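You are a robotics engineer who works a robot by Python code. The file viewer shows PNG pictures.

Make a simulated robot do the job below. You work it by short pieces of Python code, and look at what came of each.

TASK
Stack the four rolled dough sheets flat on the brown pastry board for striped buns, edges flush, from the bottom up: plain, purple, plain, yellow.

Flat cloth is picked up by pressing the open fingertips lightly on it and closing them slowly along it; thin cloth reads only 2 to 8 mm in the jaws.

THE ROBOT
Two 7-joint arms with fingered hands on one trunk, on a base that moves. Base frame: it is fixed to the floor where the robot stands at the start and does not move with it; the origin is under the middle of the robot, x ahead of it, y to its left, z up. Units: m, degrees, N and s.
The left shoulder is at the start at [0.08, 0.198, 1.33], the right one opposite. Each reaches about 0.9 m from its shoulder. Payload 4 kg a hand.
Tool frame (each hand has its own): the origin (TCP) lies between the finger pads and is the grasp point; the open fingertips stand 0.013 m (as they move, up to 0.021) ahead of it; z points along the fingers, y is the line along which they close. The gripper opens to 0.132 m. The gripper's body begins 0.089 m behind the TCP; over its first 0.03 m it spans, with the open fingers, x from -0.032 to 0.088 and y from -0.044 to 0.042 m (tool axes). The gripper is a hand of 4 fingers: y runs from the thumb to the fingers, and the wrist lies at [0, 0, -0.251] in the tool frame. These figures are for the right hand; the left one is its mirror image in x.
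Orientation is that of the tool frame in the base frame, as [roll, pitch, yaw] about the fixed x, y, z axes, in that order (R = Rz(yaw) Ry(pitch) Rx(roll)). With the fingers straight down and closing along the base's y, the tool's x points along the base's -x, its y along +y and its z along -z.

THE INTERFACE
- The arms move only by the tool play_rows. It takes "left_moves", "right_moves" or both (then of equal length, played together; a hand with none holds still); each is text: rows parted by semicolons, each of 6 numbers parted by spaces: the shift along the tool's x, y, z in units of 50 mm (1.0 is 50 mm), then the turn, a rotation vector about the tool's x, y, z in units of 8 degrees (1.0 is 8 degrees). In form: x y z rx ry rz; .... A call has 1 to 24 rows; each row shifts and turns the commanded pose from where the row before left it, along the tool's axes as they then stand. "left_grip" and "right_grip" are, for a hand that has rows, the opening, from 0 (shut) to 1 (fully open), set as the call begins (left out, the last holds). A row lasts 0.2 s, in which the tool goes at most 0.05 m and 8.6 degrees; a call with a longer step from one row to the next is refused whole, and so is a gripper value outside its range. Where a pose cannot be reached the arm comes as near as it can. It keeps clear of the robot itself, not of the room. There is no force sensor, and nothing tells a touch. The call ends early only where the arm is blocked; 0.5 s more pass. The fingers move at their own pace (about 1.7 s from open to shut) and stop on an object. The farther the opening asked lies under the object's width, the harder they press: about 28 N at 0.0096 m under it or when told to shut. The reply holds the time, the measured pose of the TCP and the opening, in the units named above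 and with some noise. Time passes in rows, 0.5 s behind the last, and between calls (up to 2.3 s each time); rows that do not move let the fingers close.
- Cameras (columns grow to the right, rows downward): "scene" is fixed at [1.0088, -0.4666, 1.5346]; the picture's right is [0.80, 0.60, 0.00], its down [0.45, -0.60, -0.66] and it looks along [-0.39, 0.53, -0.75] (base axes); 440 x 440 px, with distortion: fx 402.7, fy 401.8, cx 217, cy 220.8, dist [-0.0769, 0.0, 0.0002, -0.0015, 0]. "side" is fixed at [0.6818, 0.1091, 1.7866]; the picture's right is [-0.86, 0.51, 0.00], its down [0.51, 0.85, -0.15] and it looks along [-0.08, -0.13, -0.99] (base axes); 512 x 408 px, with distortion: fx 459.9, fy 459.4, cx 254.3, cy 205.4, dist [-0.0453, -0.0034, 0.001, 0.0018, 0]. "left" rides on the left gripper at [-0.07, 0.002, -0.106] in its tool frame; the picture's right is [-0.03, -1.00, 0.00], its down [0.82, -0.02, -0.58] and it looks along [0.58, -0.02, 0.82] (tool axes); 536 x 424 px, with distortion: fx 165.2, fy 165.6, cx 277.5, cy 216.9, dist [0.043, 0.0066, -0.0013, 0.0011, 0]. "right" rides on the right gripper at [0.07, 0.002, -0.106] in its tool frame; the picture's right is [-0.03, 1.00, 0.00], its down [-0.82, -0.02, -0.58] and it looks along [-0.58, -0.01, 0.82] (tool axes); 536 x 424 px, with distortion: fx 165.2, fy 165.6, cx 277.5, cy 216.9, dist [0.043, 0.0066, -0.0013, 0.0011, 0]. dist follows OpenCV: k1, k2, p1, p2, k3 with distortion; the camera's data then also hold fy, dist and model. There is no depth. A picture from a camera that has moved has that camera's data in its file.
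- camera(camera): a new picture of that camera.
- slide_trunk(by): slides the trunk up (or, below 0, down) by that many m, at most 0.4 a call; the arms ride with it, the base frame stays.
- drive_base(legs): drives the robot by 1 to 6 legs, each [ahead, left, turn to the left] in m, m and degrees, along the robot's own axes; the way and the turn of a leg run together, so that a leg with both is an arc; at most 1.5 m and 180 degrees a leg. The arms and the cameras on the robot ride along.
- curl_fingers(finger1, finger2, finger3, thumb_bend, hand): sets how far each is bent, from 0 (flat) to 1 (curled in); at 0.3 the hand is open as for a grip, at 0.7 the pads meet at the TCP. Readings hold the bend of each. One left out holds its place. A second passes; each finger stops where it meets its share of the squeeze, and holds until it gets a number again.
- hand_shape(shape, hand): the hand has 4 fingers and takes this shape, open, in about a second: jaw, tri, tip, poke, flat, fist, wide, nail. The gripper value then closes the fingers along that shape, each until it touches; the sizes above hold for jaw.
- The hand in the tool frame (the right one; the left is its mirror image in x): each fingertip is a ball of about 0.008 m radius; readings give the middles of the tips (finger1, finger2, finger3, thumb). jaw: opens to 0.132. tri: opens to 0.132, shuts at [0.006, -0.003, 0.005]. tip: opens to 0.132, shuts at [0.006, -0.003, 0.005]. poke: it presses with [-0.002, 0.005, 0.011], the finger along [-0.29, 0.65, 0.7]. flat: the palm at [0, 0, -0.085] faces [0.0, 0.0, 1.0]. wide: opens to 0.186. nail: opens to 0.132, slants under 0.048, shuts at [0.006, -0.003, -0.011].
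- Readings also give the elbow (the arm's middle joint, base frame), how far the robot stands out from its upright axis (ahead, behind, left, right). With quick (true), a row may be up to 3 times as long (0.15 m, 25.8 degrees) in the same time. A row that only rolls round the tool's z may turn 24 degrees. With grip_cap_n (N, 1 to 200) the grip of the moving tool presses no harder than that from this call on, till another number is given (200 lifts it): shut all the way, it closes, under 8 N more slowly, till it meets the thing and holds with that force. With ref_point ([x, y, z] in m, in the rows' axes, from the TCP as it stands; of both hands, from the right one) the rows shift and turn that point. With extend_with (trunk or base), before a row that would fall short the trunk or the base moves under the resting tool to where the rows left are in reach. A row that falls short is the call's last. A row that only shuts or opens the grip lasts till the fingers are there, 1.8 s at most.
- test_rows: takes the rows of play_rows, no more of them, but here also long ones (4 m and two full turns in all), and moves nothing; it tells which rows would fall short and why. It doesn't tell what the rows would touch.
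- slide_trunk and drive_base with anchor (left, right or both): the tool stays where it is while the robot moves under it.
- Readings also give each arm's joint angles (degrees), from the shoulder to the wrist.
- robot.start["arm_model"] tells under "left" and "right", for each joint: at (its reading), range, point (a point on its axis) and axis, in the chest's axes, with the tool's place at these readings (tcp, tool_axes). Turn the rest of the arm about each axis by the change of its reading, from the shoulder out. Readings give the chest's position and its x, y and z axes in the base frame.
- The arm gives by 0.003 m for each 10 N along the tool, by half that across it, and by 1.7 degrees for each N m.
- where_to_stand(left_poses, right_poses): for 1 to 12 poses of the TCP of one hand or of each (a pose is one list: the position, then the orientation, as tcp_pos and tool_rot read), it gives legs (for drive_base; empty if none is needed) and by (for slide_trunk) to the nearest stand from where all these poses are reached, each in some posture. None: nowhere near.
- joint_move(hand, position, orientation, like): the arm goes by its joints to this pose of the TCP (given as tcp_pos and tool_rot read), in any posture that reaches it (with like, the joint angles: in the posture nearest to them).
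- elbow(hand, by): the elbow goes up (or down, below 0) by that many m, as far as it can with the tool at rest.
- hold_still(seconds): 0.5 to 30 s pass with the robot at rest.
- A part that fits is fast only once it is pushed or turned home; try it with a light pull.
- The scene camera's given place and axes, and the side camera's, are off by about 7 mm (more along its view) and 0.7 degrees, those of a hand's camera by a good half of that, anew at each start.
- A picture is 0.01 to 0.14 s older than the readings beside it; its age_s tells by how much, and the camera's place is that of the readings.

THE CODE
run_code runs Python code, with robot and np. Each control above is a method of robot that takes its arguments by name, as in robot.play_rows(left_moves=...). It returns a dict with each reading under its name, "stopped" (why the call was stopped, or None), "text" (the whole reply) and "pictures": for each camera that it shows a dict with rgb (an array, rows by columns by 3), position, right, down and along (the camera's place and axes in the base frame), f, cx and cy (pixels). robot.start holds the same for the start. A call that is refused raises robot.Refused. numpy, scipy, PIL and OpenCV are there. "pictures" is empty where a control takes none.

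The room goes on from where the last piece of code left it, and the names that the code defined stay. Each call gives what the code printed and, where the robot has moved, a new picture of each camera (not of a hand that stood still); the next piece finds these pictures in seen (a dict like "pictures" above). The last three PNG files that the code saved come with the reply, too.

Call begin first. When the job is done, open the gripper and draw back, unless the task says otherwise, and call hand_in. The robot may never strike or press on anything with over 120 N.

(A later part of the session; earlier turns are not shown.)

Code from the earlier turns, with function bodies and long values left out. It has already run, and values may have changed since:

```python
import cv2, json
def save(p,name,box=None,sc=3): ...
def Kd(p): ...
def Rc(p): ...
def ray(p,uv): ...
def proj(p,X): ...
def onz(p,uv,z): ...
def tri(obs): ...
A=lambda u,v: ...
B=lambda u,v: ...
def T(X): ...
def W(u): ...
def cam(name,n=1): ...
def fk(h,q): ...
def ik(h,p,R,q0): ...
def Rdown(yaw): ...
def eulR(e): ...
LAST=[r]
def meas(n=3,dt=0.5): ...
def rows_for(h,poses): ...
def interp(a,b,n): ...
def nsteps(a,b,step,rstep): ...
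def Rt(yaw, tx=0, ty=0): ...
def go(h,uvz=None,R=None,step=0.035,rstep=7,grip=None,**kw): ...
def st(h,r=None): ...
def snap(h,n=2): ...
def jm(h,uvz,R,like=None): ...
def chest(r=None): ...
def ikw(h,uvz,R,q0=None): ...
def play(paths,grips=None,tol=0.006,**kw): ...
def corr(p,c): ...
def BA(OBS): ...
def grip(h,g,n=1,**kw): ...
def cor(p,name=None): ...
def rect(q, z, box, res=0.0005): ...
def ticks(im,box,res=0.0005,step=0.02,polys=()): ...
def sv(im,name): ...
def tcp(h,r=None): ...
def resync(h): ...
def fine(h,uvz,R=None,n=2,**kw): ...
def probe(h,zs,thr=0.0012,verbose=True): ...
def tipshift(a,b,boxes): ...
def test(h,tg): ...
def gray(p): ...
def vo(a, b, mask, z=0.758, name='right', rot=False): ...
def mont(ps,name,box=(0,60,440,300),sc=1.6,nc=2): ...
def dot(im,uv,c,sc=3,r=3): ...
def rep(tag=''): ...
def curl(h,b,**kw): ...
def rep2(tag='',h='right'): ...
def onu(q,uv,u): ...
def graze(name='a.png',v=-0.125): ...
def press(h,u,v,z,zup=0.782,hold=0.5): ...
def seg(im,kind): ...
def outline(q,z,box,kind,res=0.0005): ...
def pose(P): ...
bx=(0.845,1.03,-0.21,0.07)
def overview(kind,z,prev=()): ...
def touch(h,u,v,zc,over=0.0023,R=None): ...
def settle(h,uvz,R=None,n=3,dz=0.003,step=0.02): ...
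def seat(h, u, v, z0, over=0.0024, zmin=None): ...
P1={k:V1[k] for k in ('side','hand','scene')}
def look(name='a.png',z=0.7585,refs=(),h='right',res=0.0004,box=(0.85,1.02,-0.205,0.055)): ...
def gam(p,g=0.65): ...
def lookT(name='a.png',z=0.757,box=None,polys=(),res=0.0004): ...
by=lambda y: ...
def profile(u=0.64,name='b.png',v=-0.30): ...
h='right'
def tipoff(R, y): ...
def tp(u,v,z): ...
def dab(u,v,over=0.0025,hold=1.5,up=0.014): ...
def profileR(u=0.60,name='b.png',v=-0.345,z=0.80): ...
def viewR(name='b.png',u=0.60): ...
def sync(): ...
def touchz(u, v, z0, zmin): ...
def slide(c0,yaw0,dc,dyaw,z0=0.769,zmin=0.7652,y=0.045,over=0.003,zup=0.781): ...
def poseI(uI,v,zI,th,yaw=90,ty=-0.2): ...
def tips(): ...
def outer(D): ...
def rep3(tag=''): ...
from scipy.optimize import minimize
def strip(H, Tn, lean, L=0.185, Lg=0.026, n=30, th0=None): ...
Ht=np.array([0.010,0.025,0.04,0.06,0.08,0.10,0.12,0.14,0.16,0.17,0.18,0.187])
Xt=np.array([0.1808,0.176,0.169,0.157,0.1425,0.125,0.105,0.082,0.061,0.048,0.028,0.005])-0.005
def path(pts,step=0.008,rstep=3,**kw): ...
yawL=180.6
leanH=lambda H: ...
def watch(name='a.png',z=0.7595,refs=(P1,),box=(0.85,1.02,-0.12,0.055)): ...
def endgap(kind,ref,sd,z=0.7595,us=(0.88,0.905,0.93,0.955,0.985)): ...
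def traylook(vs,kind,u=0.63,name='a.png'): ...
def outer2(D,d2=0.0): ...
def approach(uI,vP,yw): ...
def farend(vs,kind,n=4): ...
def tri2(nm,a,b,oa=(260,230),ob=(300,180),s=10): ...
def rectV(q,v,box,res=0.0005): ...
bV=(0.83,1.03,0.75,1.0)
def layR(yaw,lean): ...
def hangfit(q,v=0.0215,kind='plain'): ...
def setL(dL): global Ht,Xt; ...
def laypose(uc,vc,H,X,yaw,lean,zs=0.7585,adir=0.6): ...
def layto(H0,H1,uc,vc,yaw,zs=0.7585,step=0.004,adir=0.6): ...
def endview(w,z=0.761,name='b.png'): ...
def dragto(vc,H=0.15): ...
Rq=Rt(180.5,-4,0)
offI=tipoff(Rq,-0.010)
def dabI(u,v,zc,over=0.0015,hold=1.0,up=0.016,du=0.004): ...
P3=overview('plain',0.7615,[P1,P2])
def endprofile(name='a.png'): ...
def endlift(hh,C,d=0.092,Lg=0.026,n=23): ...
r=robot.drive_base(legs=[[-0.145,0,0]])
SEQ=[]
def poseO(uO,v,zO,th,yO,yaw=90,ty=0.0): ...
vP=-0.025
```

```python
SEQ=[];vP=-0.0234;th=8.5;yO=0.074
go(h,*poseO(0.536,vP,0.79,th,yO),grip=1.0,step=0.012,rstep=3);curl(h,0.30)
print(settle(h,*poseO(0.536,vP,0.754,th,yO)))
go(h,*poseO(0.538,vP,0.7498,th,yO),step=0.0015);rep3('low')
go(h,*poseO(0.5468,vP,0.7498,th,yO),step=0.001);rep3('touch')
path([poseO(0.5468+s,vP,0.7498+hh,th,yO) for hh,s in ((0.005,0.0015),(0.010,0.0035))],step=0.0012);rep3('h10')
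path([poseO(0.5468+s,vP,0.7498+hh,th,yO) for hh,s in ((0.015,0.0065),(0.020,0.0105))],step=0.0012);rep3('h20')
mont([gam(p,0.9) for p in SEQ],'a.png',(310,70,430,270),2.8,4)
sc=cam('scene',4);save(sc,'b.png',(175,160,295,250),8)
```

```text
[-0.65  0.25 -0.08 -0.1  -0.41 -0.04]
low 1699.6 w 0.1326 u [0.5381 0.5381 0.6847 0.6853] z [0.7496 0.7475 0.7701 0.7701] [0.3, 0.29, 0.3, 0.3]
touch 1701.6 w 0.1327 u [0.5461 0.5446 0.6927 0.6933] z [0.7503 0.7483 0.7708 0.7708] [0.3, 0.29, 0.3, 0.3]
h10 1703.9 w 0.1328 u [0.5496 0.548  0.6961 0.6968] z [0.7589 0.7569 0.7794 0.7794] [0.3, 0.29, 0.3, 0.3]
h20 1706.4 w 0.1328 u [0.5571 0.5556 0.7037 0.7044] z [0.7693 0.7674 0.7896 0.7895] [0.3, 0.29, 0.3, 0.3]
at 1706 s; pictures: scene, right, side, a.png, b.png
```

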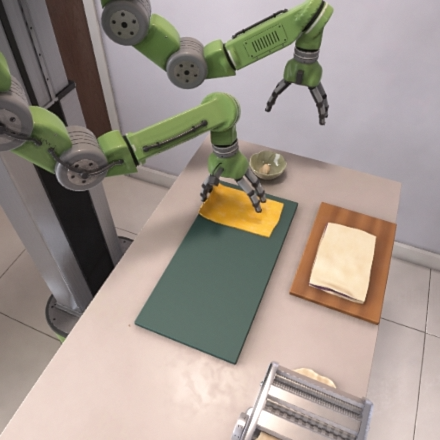

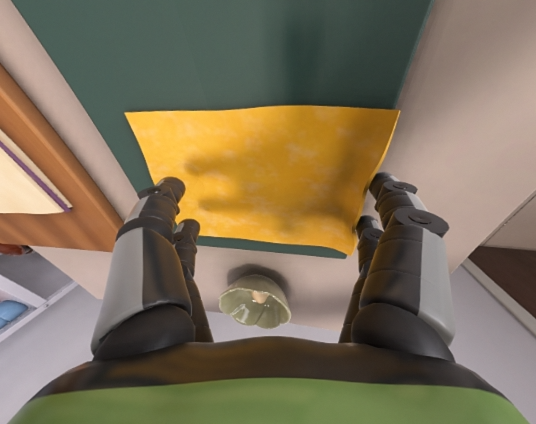

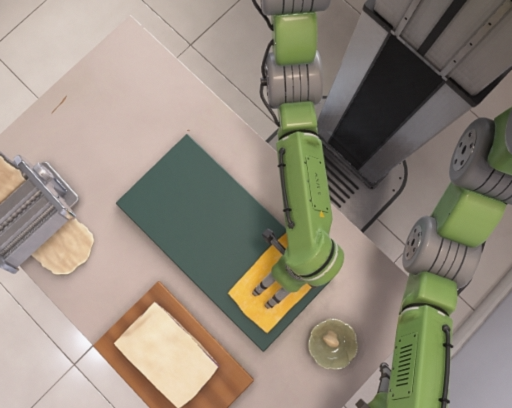

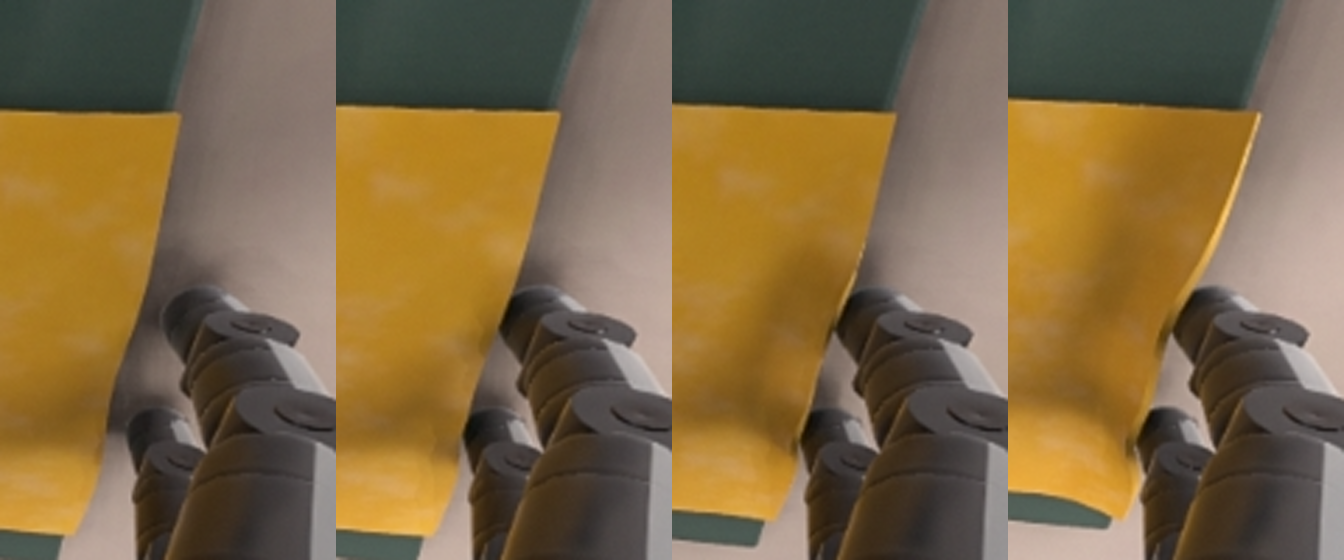

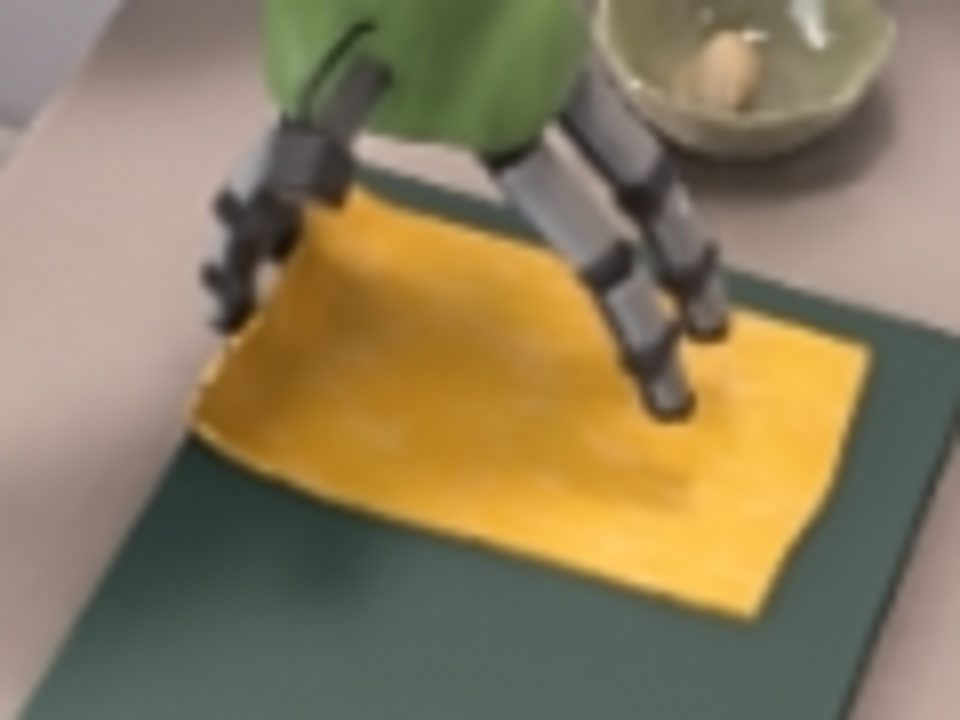

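```python
SEQ=[]
uO=0.5573;zO=0.7685;th=22
go(h,*poseO(uO,vP,zO,th,yO),step=0.003,rstep=1.5);rep3('lean')
def roll(n,dy=0.003,net=0.0003):
    global yO,uO
    for k in range(n):
        y1=max(yO-dy,0.0095);uO+=net
        go(h,*poseO(uO,vP,zO,th,y1),step=0.0015);yO=y1
        LAST[0]=robot.curl_fingers(hand=h,finger1=by(yO),finger2=by(yO))
for j in range(3):
    roll(3);rep3('y%.3f'%yO)
mont([gam(p,0.9) for p in SEQ],'a.png',(290,70,410,270),2.8,4)
sc=cam('scene',4);save(sc,'b.png',(165,160,285,250),8)
```

```text
lean 1708.6 w 0.1328 u [0.5567 0.5556 0.6944 0.6951] z [0.7684 0.766  0.8225 0.8227] [0.3, 0.29, 0.3, 0.3]
y0.065 1713.3 w 0.1246 u [0.5567 0.557  0.6871 0.6877] z [0.7693 0.7694 0.8203 0.8205] [0.35, 0.35, 0.3, 0.3]
y0.056 1718.1 w 0.1168 u [0.5551 0.5555 0.6787 0.6794] z [0.7669 0.7665 0.8155 0.8157] [0.4, 0.4, 0.3, 0.31]
y0.047 1722.9 w 0.1065 u [0.5585 0.5587 0.6718 0.6725] z [0.7674 0.7675 0.8127 0.8129] [0.46, 0.46, 0.3, 0.31]
at 1723 s; pictures: scene, right, side, a.png, b.png
```

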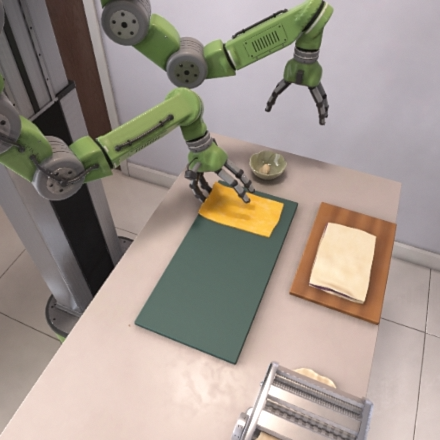

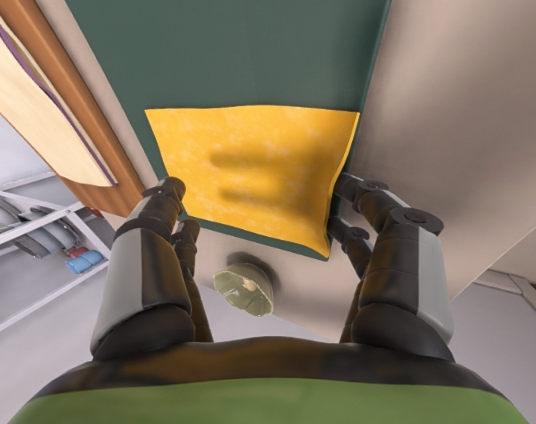

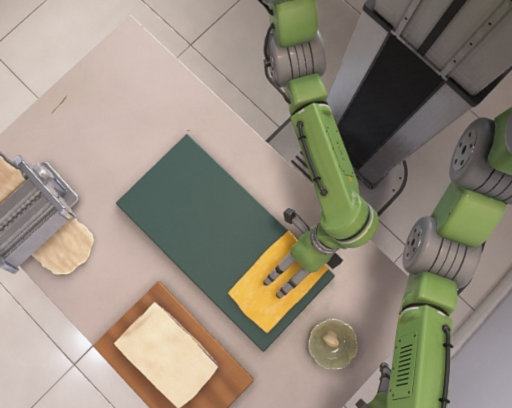

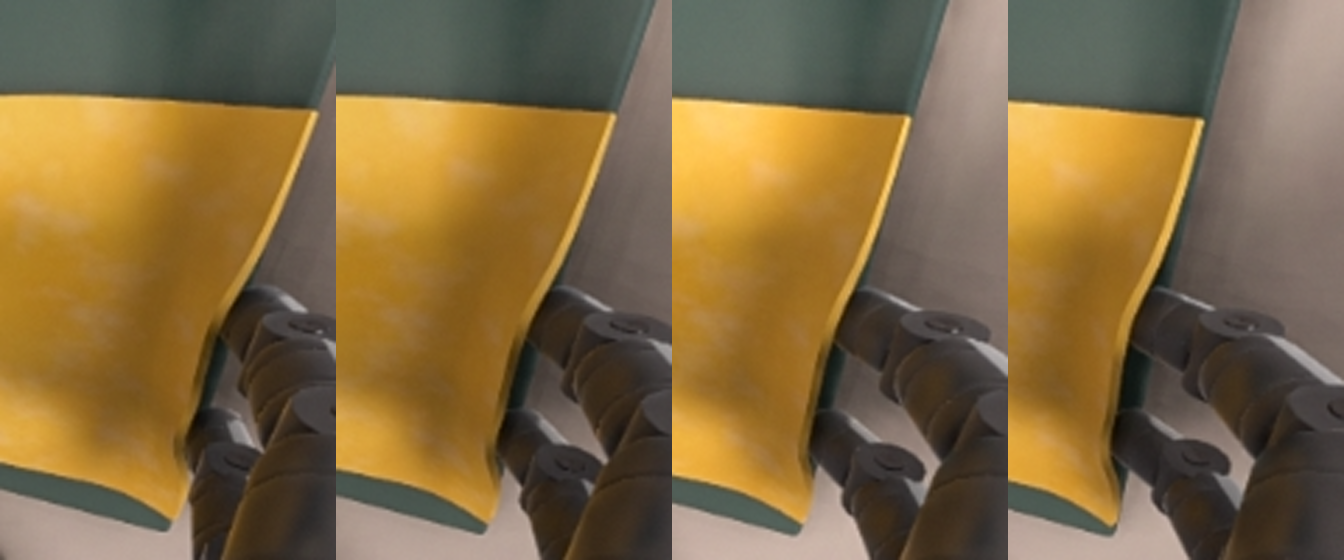

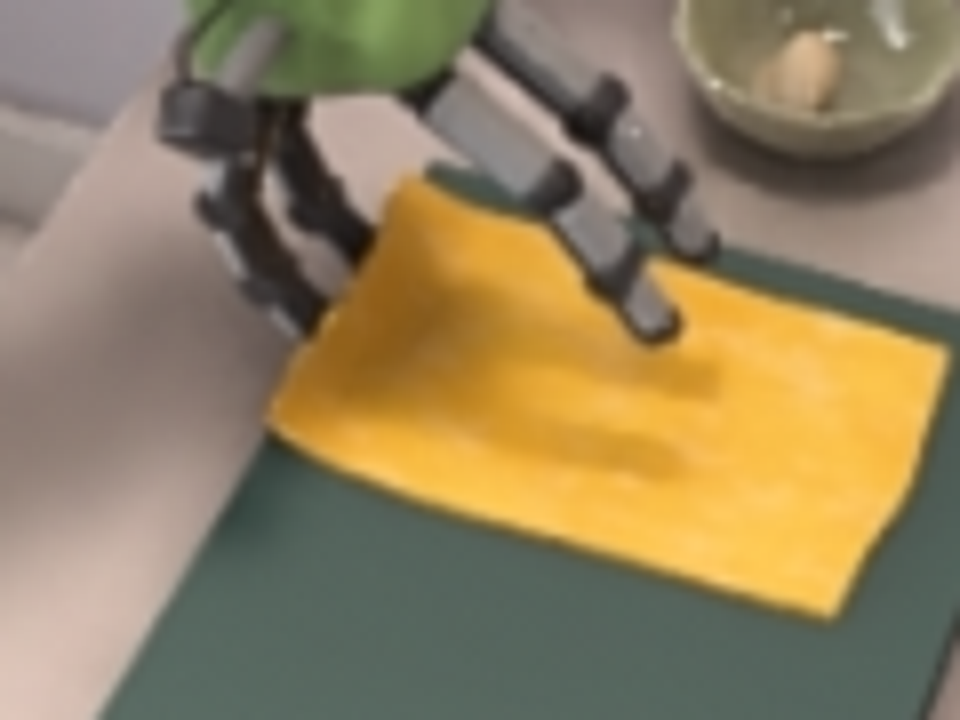

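```python
SEQ=[]
for j in range(4):
    roll(3 if j<3 else 4,net=0.0002);rep3('y%.3f'%yO)
mont([gam(p,0.9) for p in SEQ],'a.png',(240,70,360,270),2.8,4)
sc=cam('scene',4);save(sc,'b.png',(155,160,285,250),8)
pl=snap('left',4);px=proj(cor(pl),W([0.575,vP,0.77]));save(gam(pl),'c.png',(int(px[0])-40,int(px[1])-40,int(px[0])+50,int(px[1])+40),9)
print(farend(vP,'yellow'))
```

```text
y0.038 1727.7 w 0.0996 u [0.5593 0.5586 0.6653 0.6661] z [0.7679 0.7672 0.81   0.8108] [0.51, 0.51, 0.3, 0.31]
y0.029 1732.7 w 0.091 u [0.5602 0.5593 0.657  0.6582] z [0.7651 0.767  0.8045 0.8048] [0.56, 0.57, 0.3, 0.3]
y0.020 1737.8 w 0.0839 u [0.5594 0.5592 0.6488 0.6506] z [0.7684 0.7682 0.8038 0.8064] [0.61, 0.62, 0.3, 0.31]
y0.009 1744.2 w 0.0727 u [0.5618 0.5618 0.6395 0.6423] z [0.7678 0.7682 0.7993 0.8018] [0.69, 0.69, 0.3, 0.3]
far corners [0.7515 0.0351] [ 0.7495 -0.0839] bulge 0.7565000000000001
(array([0.7515, 0.0351]), array([ 0.7495, -0.0839]))
at 1745 s; pictures: scene, right, side, a.png, b.png, c.png
```

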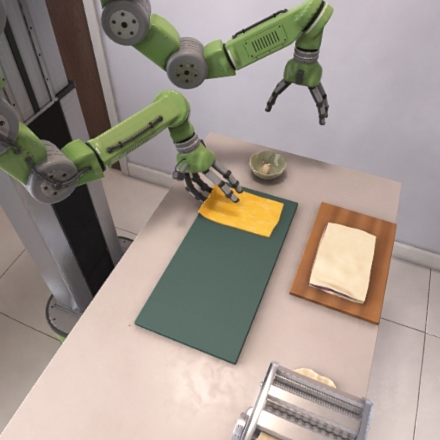

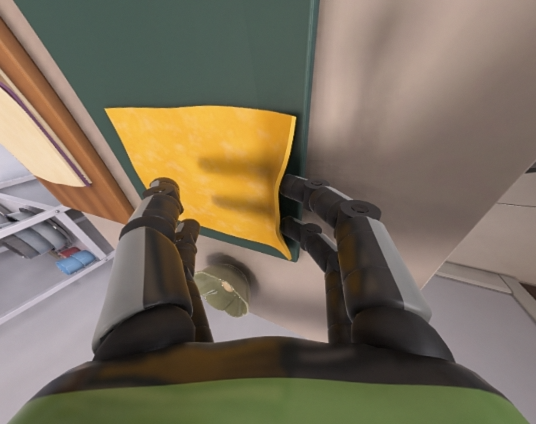

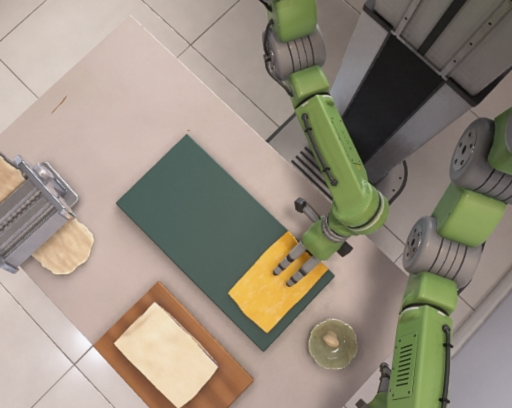

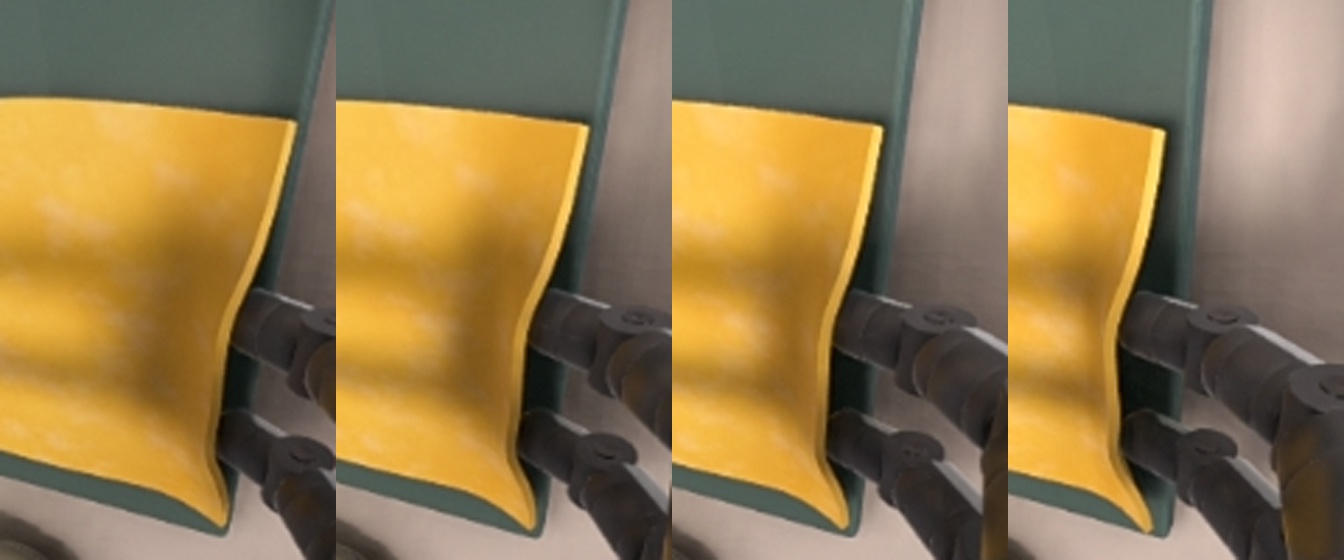

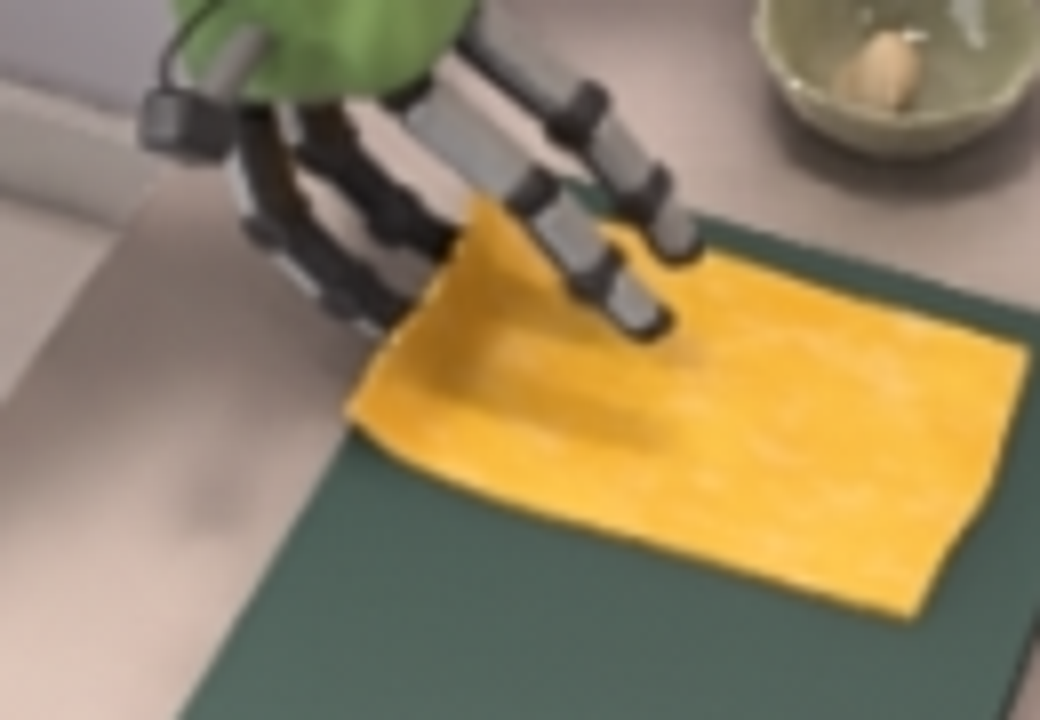

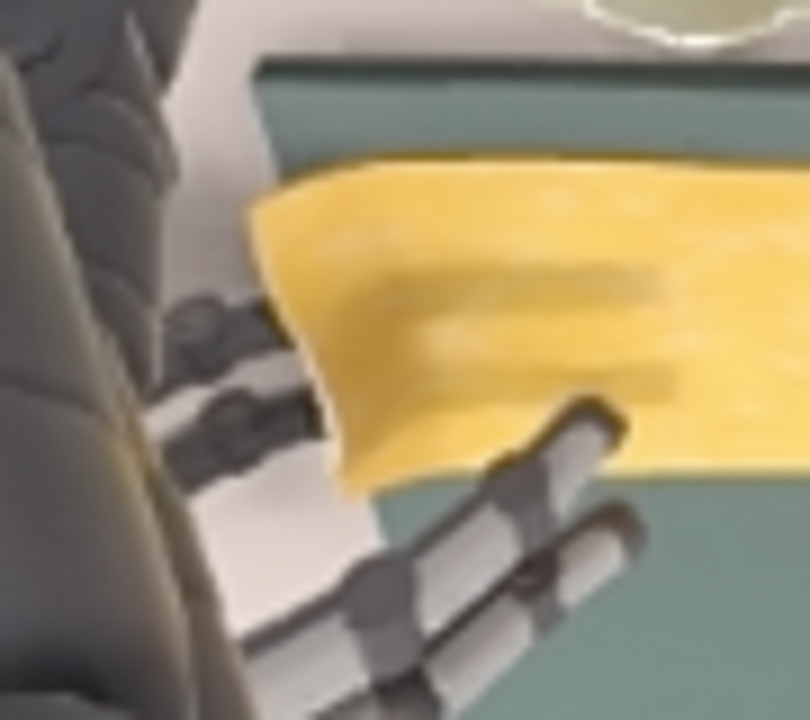

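```python
SEQ=[]
for b in (0.48,0.62,0.67):
    LAST[0]=robot.curl_fingers(hand=h,finger3=b,thumb_bend=b)
rep3('0.67')
curl(h,0.70);rep3('0.70');curl(h,0.72);rep3('0.72')
mont([gam(p,0.9) for p in SEQ],'a.png',(220,80,350,280),3.3,3)
sc=cam('scene',4);save(sc,'b.png',(155,160,285,250),8)
m,rs=meas(2);G=T(m[h][0]);print(G);farend(vP,'yellow')
```

```text
0.67 1748.3 w 0.0081 u [0.5618 0.5618 0.582  0.5827] z [0.7678 0.7682 0.7771 0.7779] [0.69, 0.69, 0.67, 0.67]
0.70 1749.2 w 0.003 u [0.5623 0.5624 0.58   0.5781] z [0.7683 0.7677 0.7753 0.7756] [0.69, 0.69, 0.69, 0.7]
0.72 1750.1 w 0.0026 u [0.5609 0.5617 0.5784 0.5777] z [0.7686 0.769  0.775  0.7756] [0.69, 0.69, 0.69, 0.7]
[ 0.5685 -0.0227  0.7771]
far corners [0.7515 0.0351] [ 0.7495 -0.0839] bulge 0.7565000000000001
at 1751 s; pictures: scene, right, side, a.png, b.png
```

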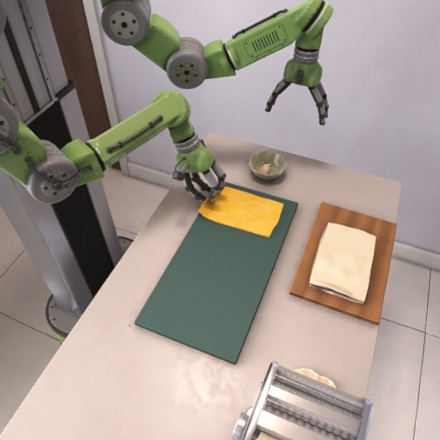

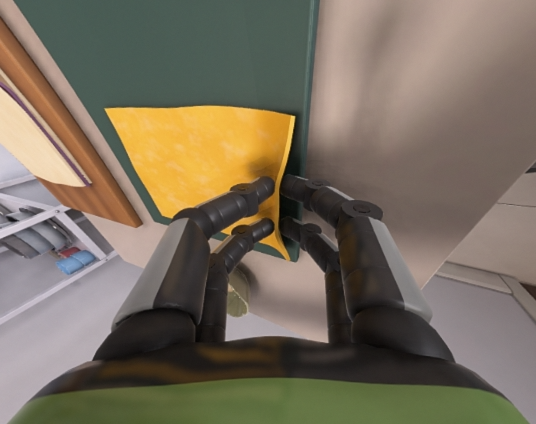

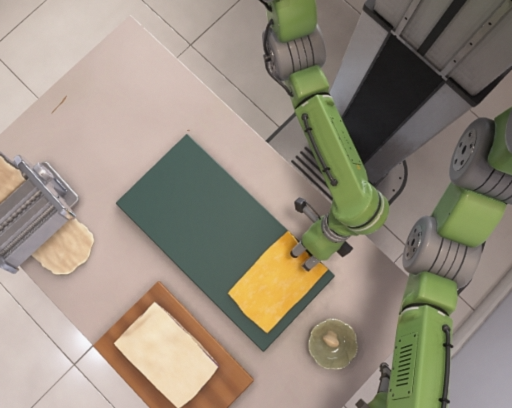

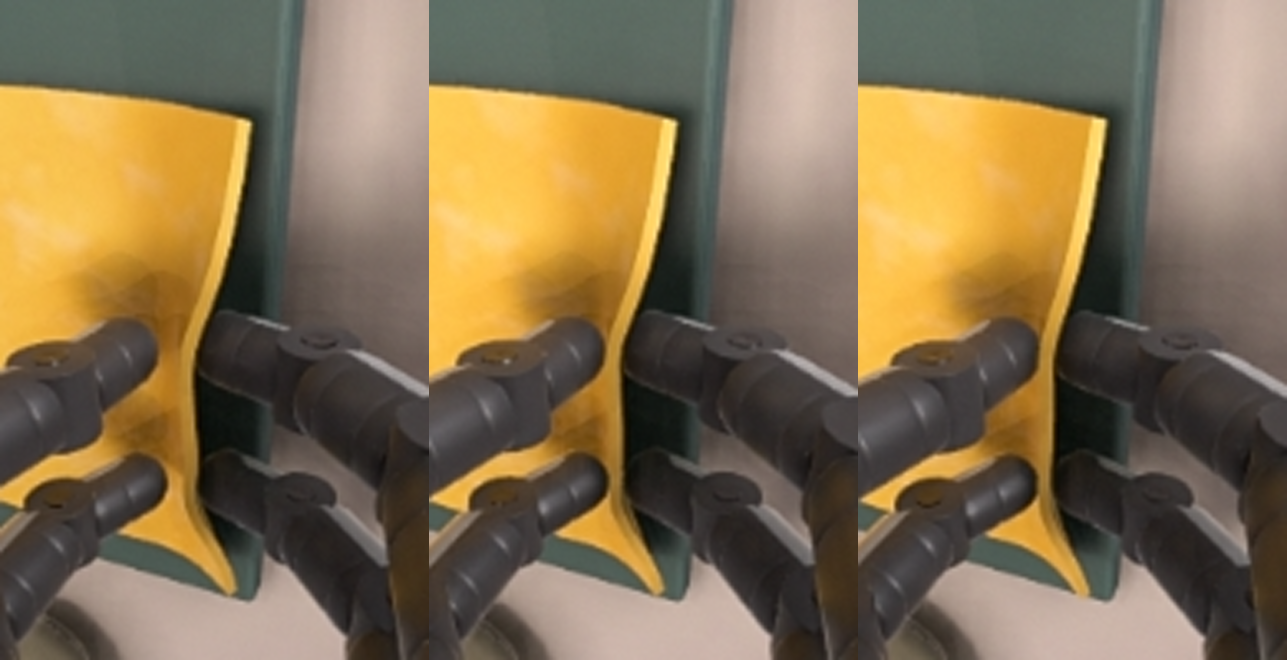

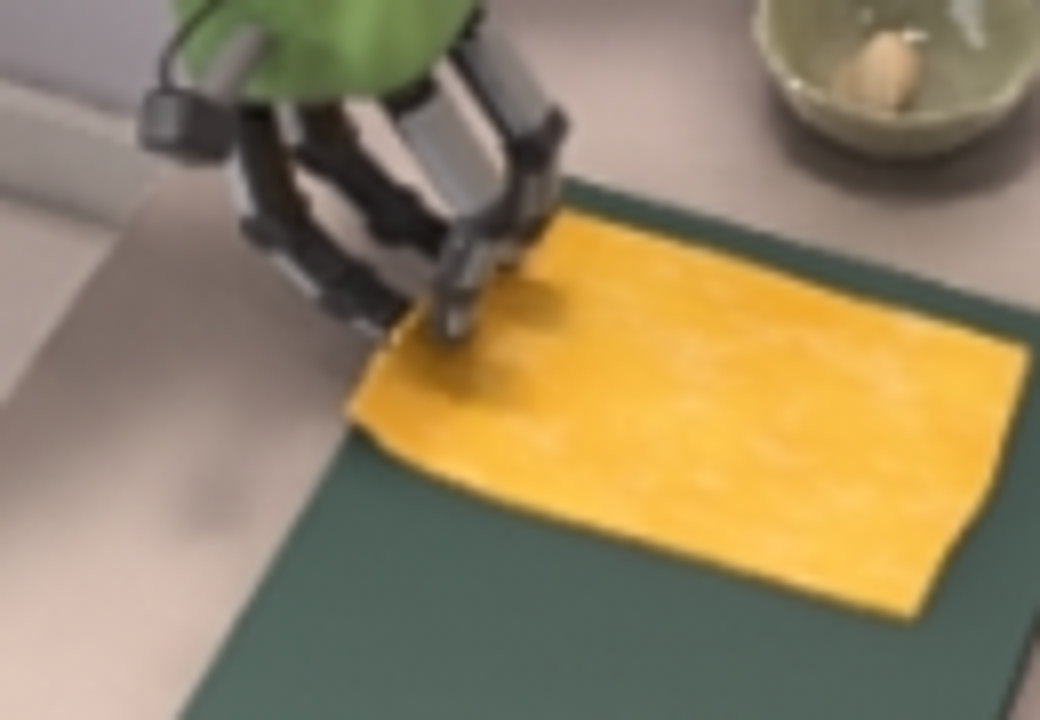

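```python
SEQ=[];setL(0.008)
def pp_(u,z,th): 
    R=Rt(90,th,0);return np.array([u,vP,z])-tipoff(R,0),R
pts=[pp_(max(0.5703,0.7505-X+0.002),0.7546+H,22) for H,X in zip(Ht[1:],Xt[1:])]
path(pts[:3]);rep3('low');sc0=cam('scene',2)
path(pts[3:6]);rep3('mid');sc1=cam('scene',2)
mont([sc0,sc1],'b.png',(160,100,310,260),4.2,2)
mont([gam(p,0.9) for p in SEQ],'a.png',(130,60,400,300),2.4,2)
```

```text
low 1752.9 w 0.0025 u [0.5823 0.583  0.5997 0.5991] z [0.8099 0.8103 0.8163 0.8169] [0.69, 0.69, 0.69, 0.7]
mid 1756.0 w 0.0025 u [0.6373 0.6382 0.6548 0.6541] z [0.8731 0.8735 0.8795 0.8801] [0.69, 0.69, 0.69, 0.7]
at 1756 s; pictures: scene, right, side, b.png, a.png
```

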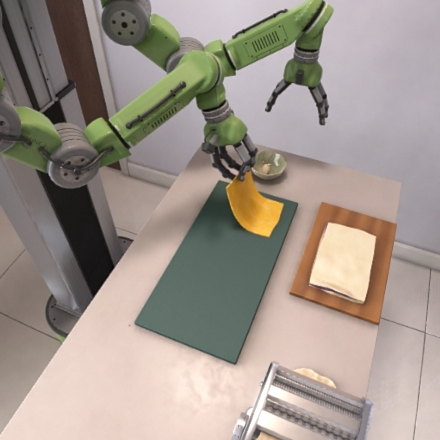

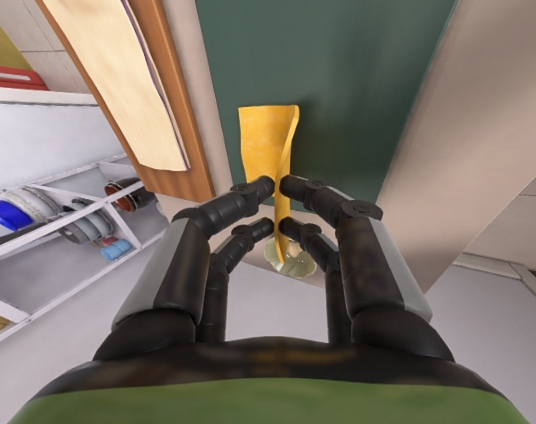

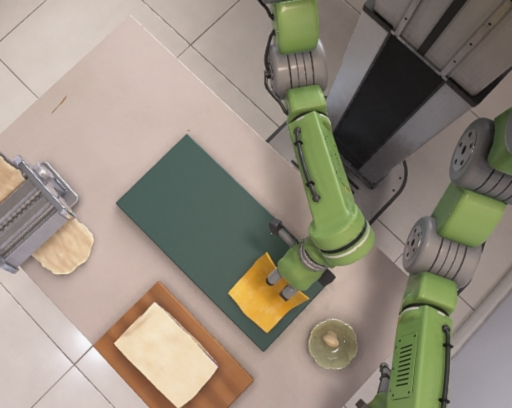

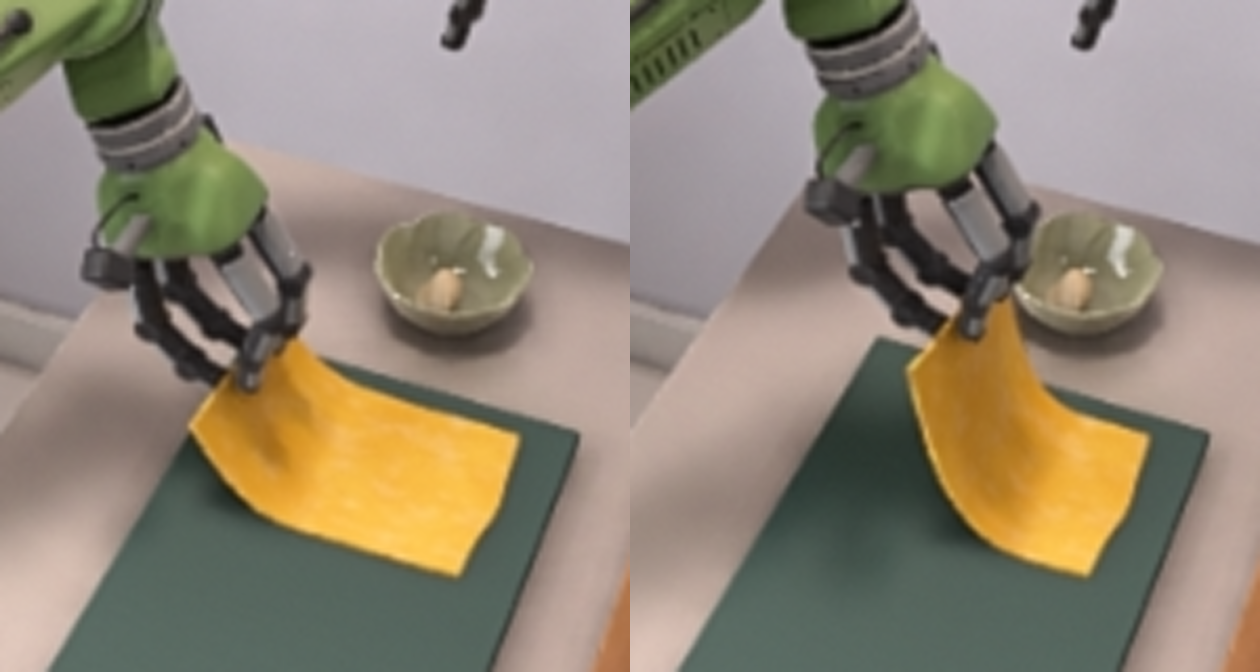

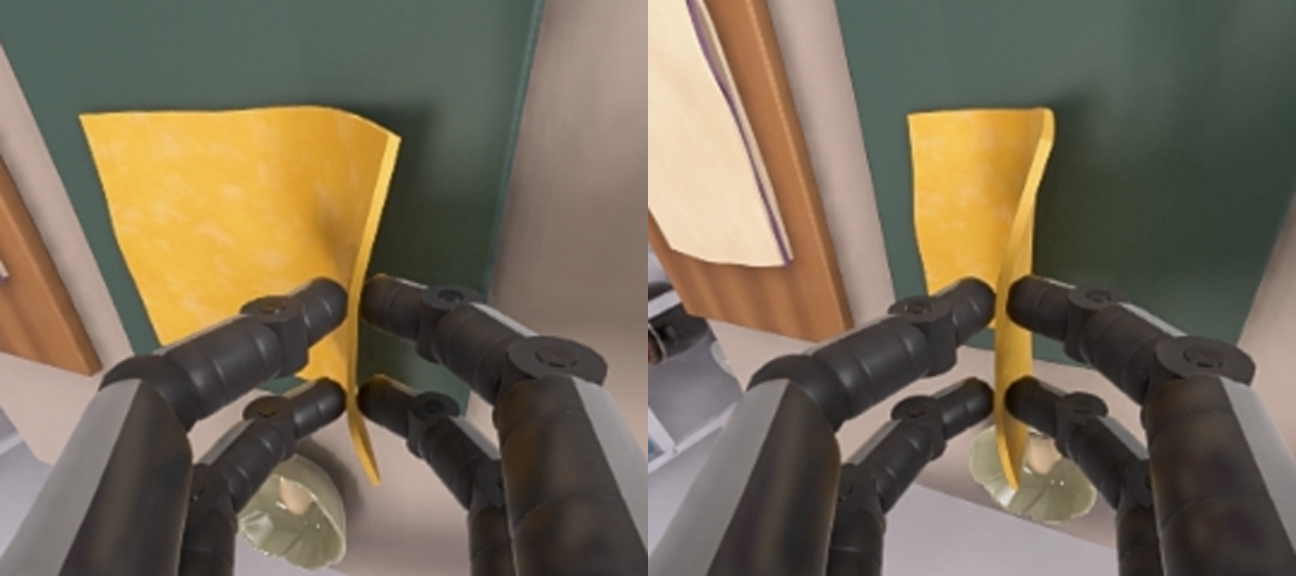

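```python
SEQ=[]
path(pts[6:-1]+[pp_(0.738,0.965,22),pp_(0.738,0.985,22)]);LAST[0]=robot.hold_still(seconds=1);rep3('up')
path([([0.745,-0.06,0.99],Rt(90)),([0.76,-0.16,0.99],Rt(90))],step=0.009,rstep=3)
r=robot.drive_base(legs=[[0.145,0,0]],anchor='right');print(r['stopped']);sync()
dz=1.325-T(LAST[0]['chest position'])[2]
if abs(dz)>0.008: r=robot.slide_trunk(by=float(dz-0.012),anchor='right');sync()
sd=cam('side',4);O=outline(cor(sd,'side'),0.7615,bx,'plain');print(pose(O));print(pose(P3['side']))
tg=[([0.82,-0.13,0.99],Rt(125)),([0.90,-0.05,0.99],Rt(160)),([0.931,0.022,0.99],Rt(yawL))]+[laypose(0.932,0.012,H,X,yawL,leanH(H)*2,0.7625) for H,X in zip(Ht[::-1],Xt[::-1]) if H>0.03]
test(h,tg)
```

```text
up 1762.2 w 0.0025 u [0.7268 0.7276 0.7442 0.7436] z [0.9812 0.9816 0.9878 0.9883] [0.69, 0.69, 0.69, 0.7]
None
chest [ 0.3978 -0.1354  1.3425] elbow [ 0.5074 -0.3133  1.1384]
right t 1774.7 uvz [ 0.7556 -0.16    0.9916] err mm [-0.  0.  0.] rot err [ 0. -0. -0.] w 0.0025 q [-32. -42.  92.  67. 111. 158. -37.]
chest [ 0.3974 -0.1353  1.3281] elbow [ 0.5112 -0.3118  1.1313]
right t 1778.6 uvz [ 0.7556 -0.16    0.9916] err mm [0. 0. 0.] rot err [ 0. -0. -0.] w 0.0025 q [-32. -42.  95.  66. 105. 164. -42.]
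{'c': array([ 0.9353, -0.0866]), 'ang': np.float64(91.14101098388615), 'area': 25154.375, 'corners': array([[ 0.876 ,  0.009 ],
       [ 0.993 ,  0.0095],
       [ 0.9985, -0.185 ],
       [ 0.8765, -0.179 ]])}
{'c': array([ 0.9351, -0.0868]), 'ang': np.float64(90.5814254766719), 'area': 25230.0, 'corners': array([[ 0.876 ,  0.0085],
       [ 0.9925,  0.01  ],
       [ 0.9985, -0.185 ],
       [ 0.8765, -0.186 ]])}
every row is in reach
right fingertips at the last pose, as now bent (base frame): [[0.964, 0.075, 0.8], [0.929, 0.066, 0.8], [0.925, 0.083, 0.805], [0.96, 0.091, 0.804]]
at 1779 s; pictures: scene, right, left, side
```

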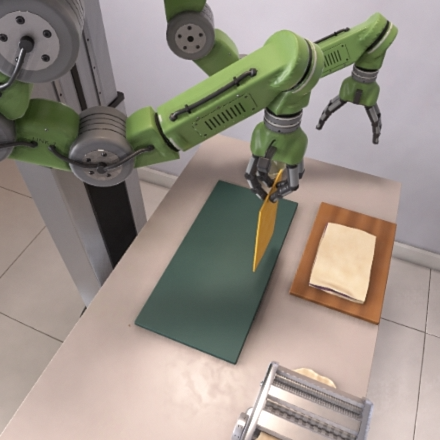

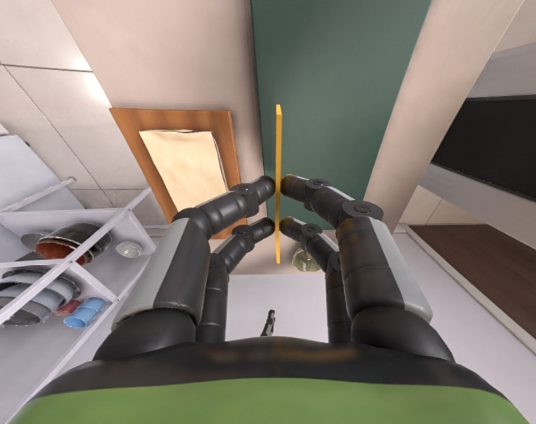

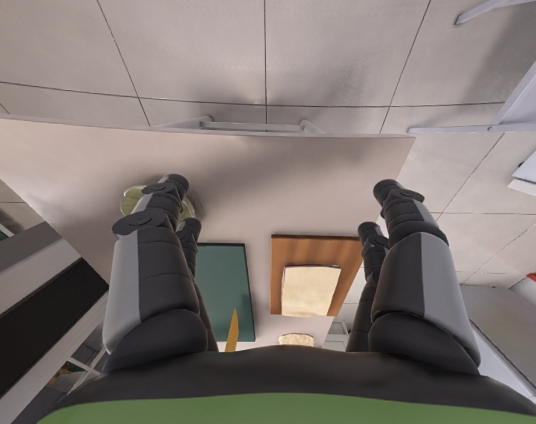

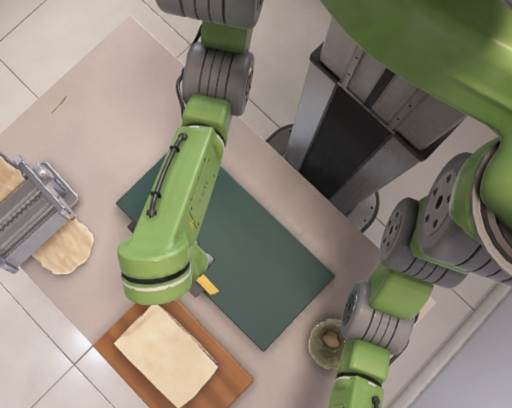

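```python
TY=0.0;LM=16
path([([0.82,-0.13,0.99],Rt(125)),([0.90,-0.05,0.99],Rt(160)),([0.932,0.025,0.99],Rt(yawL))],step=0.012,rstep=3.5)
print(settle(h,[0.932,0.025,0.972],Rt(yawL)));LAST[0]=robot.hold_still(seconds=2.5);st(h)
pl=snap('left',4);sc=cam('scene',5);m,rs=meas(2);print(T(m[h][0]))
sv(np.hstack([rectV(q,0.025,bV,0.00035) for q in (cor(sc,'scene'),cor(pl))]),'a.png')
def hangfit(q,v,zs_):
    im=rectV(q,v,bV,0.00035).astype(np.float32);R_,G_,B_=[cv2.GaussianBlur(im[...,k],(0,0),1.5) for k in range(3)];s=(G_-B_)/np.maximum(G_,1)
    mk=(s>0.5)&(G_>0.62*R_);out=[]
    for z in zs_:
        xs=np.nonzero(mk[int((bV[3]-z)/0.00035)])[0];out.append((z,round(bV[0]+xs.min()*0.00035,4),round(bV[0]+xs.max()*0.00035,4),round(bV[0]+(xs.min()+xs.max())/2*0.00035,4)))
    return out
for q,zz in ((cor(sc,'scene'),(0.955,0.91,0.87,0.83,0.79)),(cor(pl),(0.85,0.82,0.79))):
    try: print(np.array(hangfit(q,0.025,zz)))
    except Exception as e: print(e)
```

```text
[-0.2   1.44 -1.3   0.13 -0.   -0.2 ]
right t 1795.2 uvz [0.9321 0.024  0.9742] err mm [ 0.1 -1.   2.2] rot err [ 0.1 -0.  -0.2] w 0.002 q [-38.  36.  45.  21. 135. 126. -97.]
[0.9321 0.024  0.9742]
[[0.955  0.8727 0.9928 0.9327]
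 [0.91   0.8724 0.9948 0.9336]
 [0.87   0.8738 0.9938 0.9338]
 [0.83   0.8744 0.9938 0.9341]
 [0.79   0.8685 0.9973 0.9329]]
[[0.85   0.8744 0.991  0.9327]
 [0.82   0.8752 0.9917 0.9334]
 [0.79   0.8741 0.9948 0.9345]]
at 1798 s; pictures: scene, right, side, a.png
```

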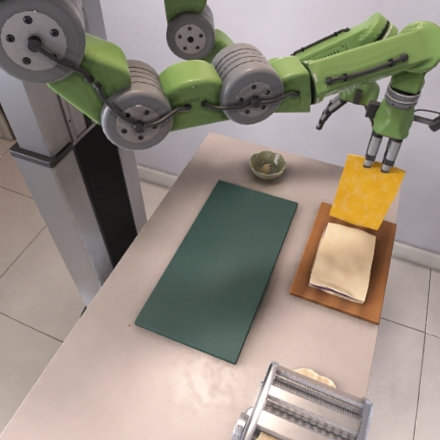

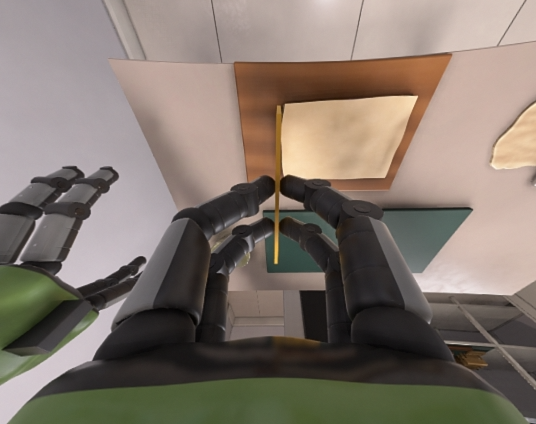

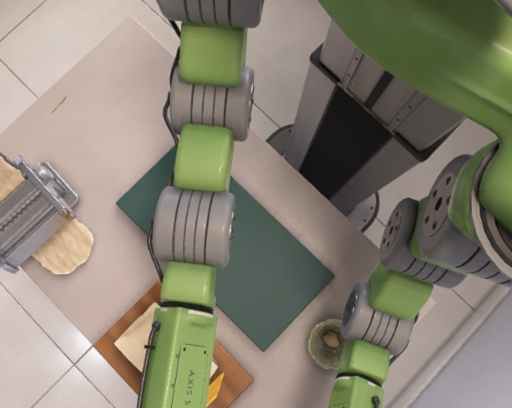

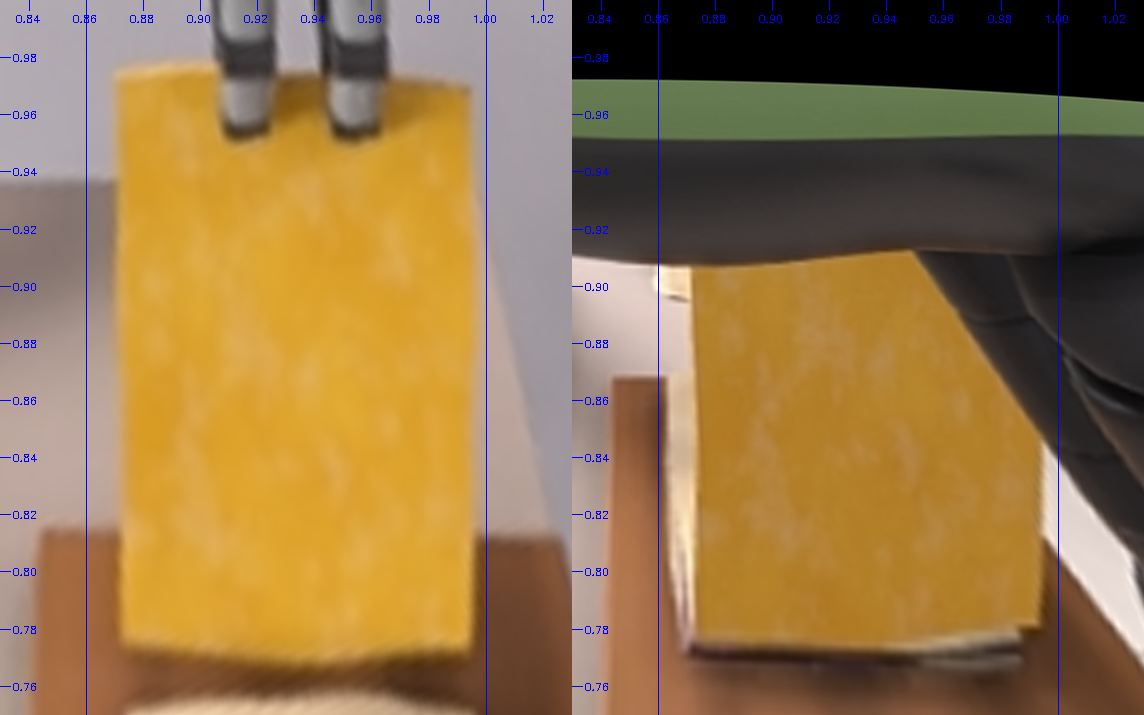

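```python
setL(0.010);uc=0.930;yw=180.8;zs=0.7615
go(h,[uc,0.025,0.970],layR(yw,0),step=0.002,rstep=0.8);LAST[0]=robot.hold_still(seconds=1.5)
layto(0.25,0.15,uc,0.021,yw,zs,adir=0.7);st(h)
w1=watch(z=0.763,refs=(P1,dict(P3,left=P3['hand'])));endview(w1,0.763)
US=(0.88,0.905,0.93,0.955,0.975)
print(np.round(endgap('yellow',P1['side'],w1[3],0.763,us=US),1))
```

```text
right t 1807.7 uvz [ 0.9297 -0.0582  0.916 ] err mm [-1.2 -2.1 -0.5] rot err [-0.3  0.   0.1] w 0.002 q [ -31.   17.   54.   30.  138.  124. -103.]
[16.9 14.6 14.5 11.3  7.5]
at 1810 s; pictures: scene, right, side, a.png, b.png
```

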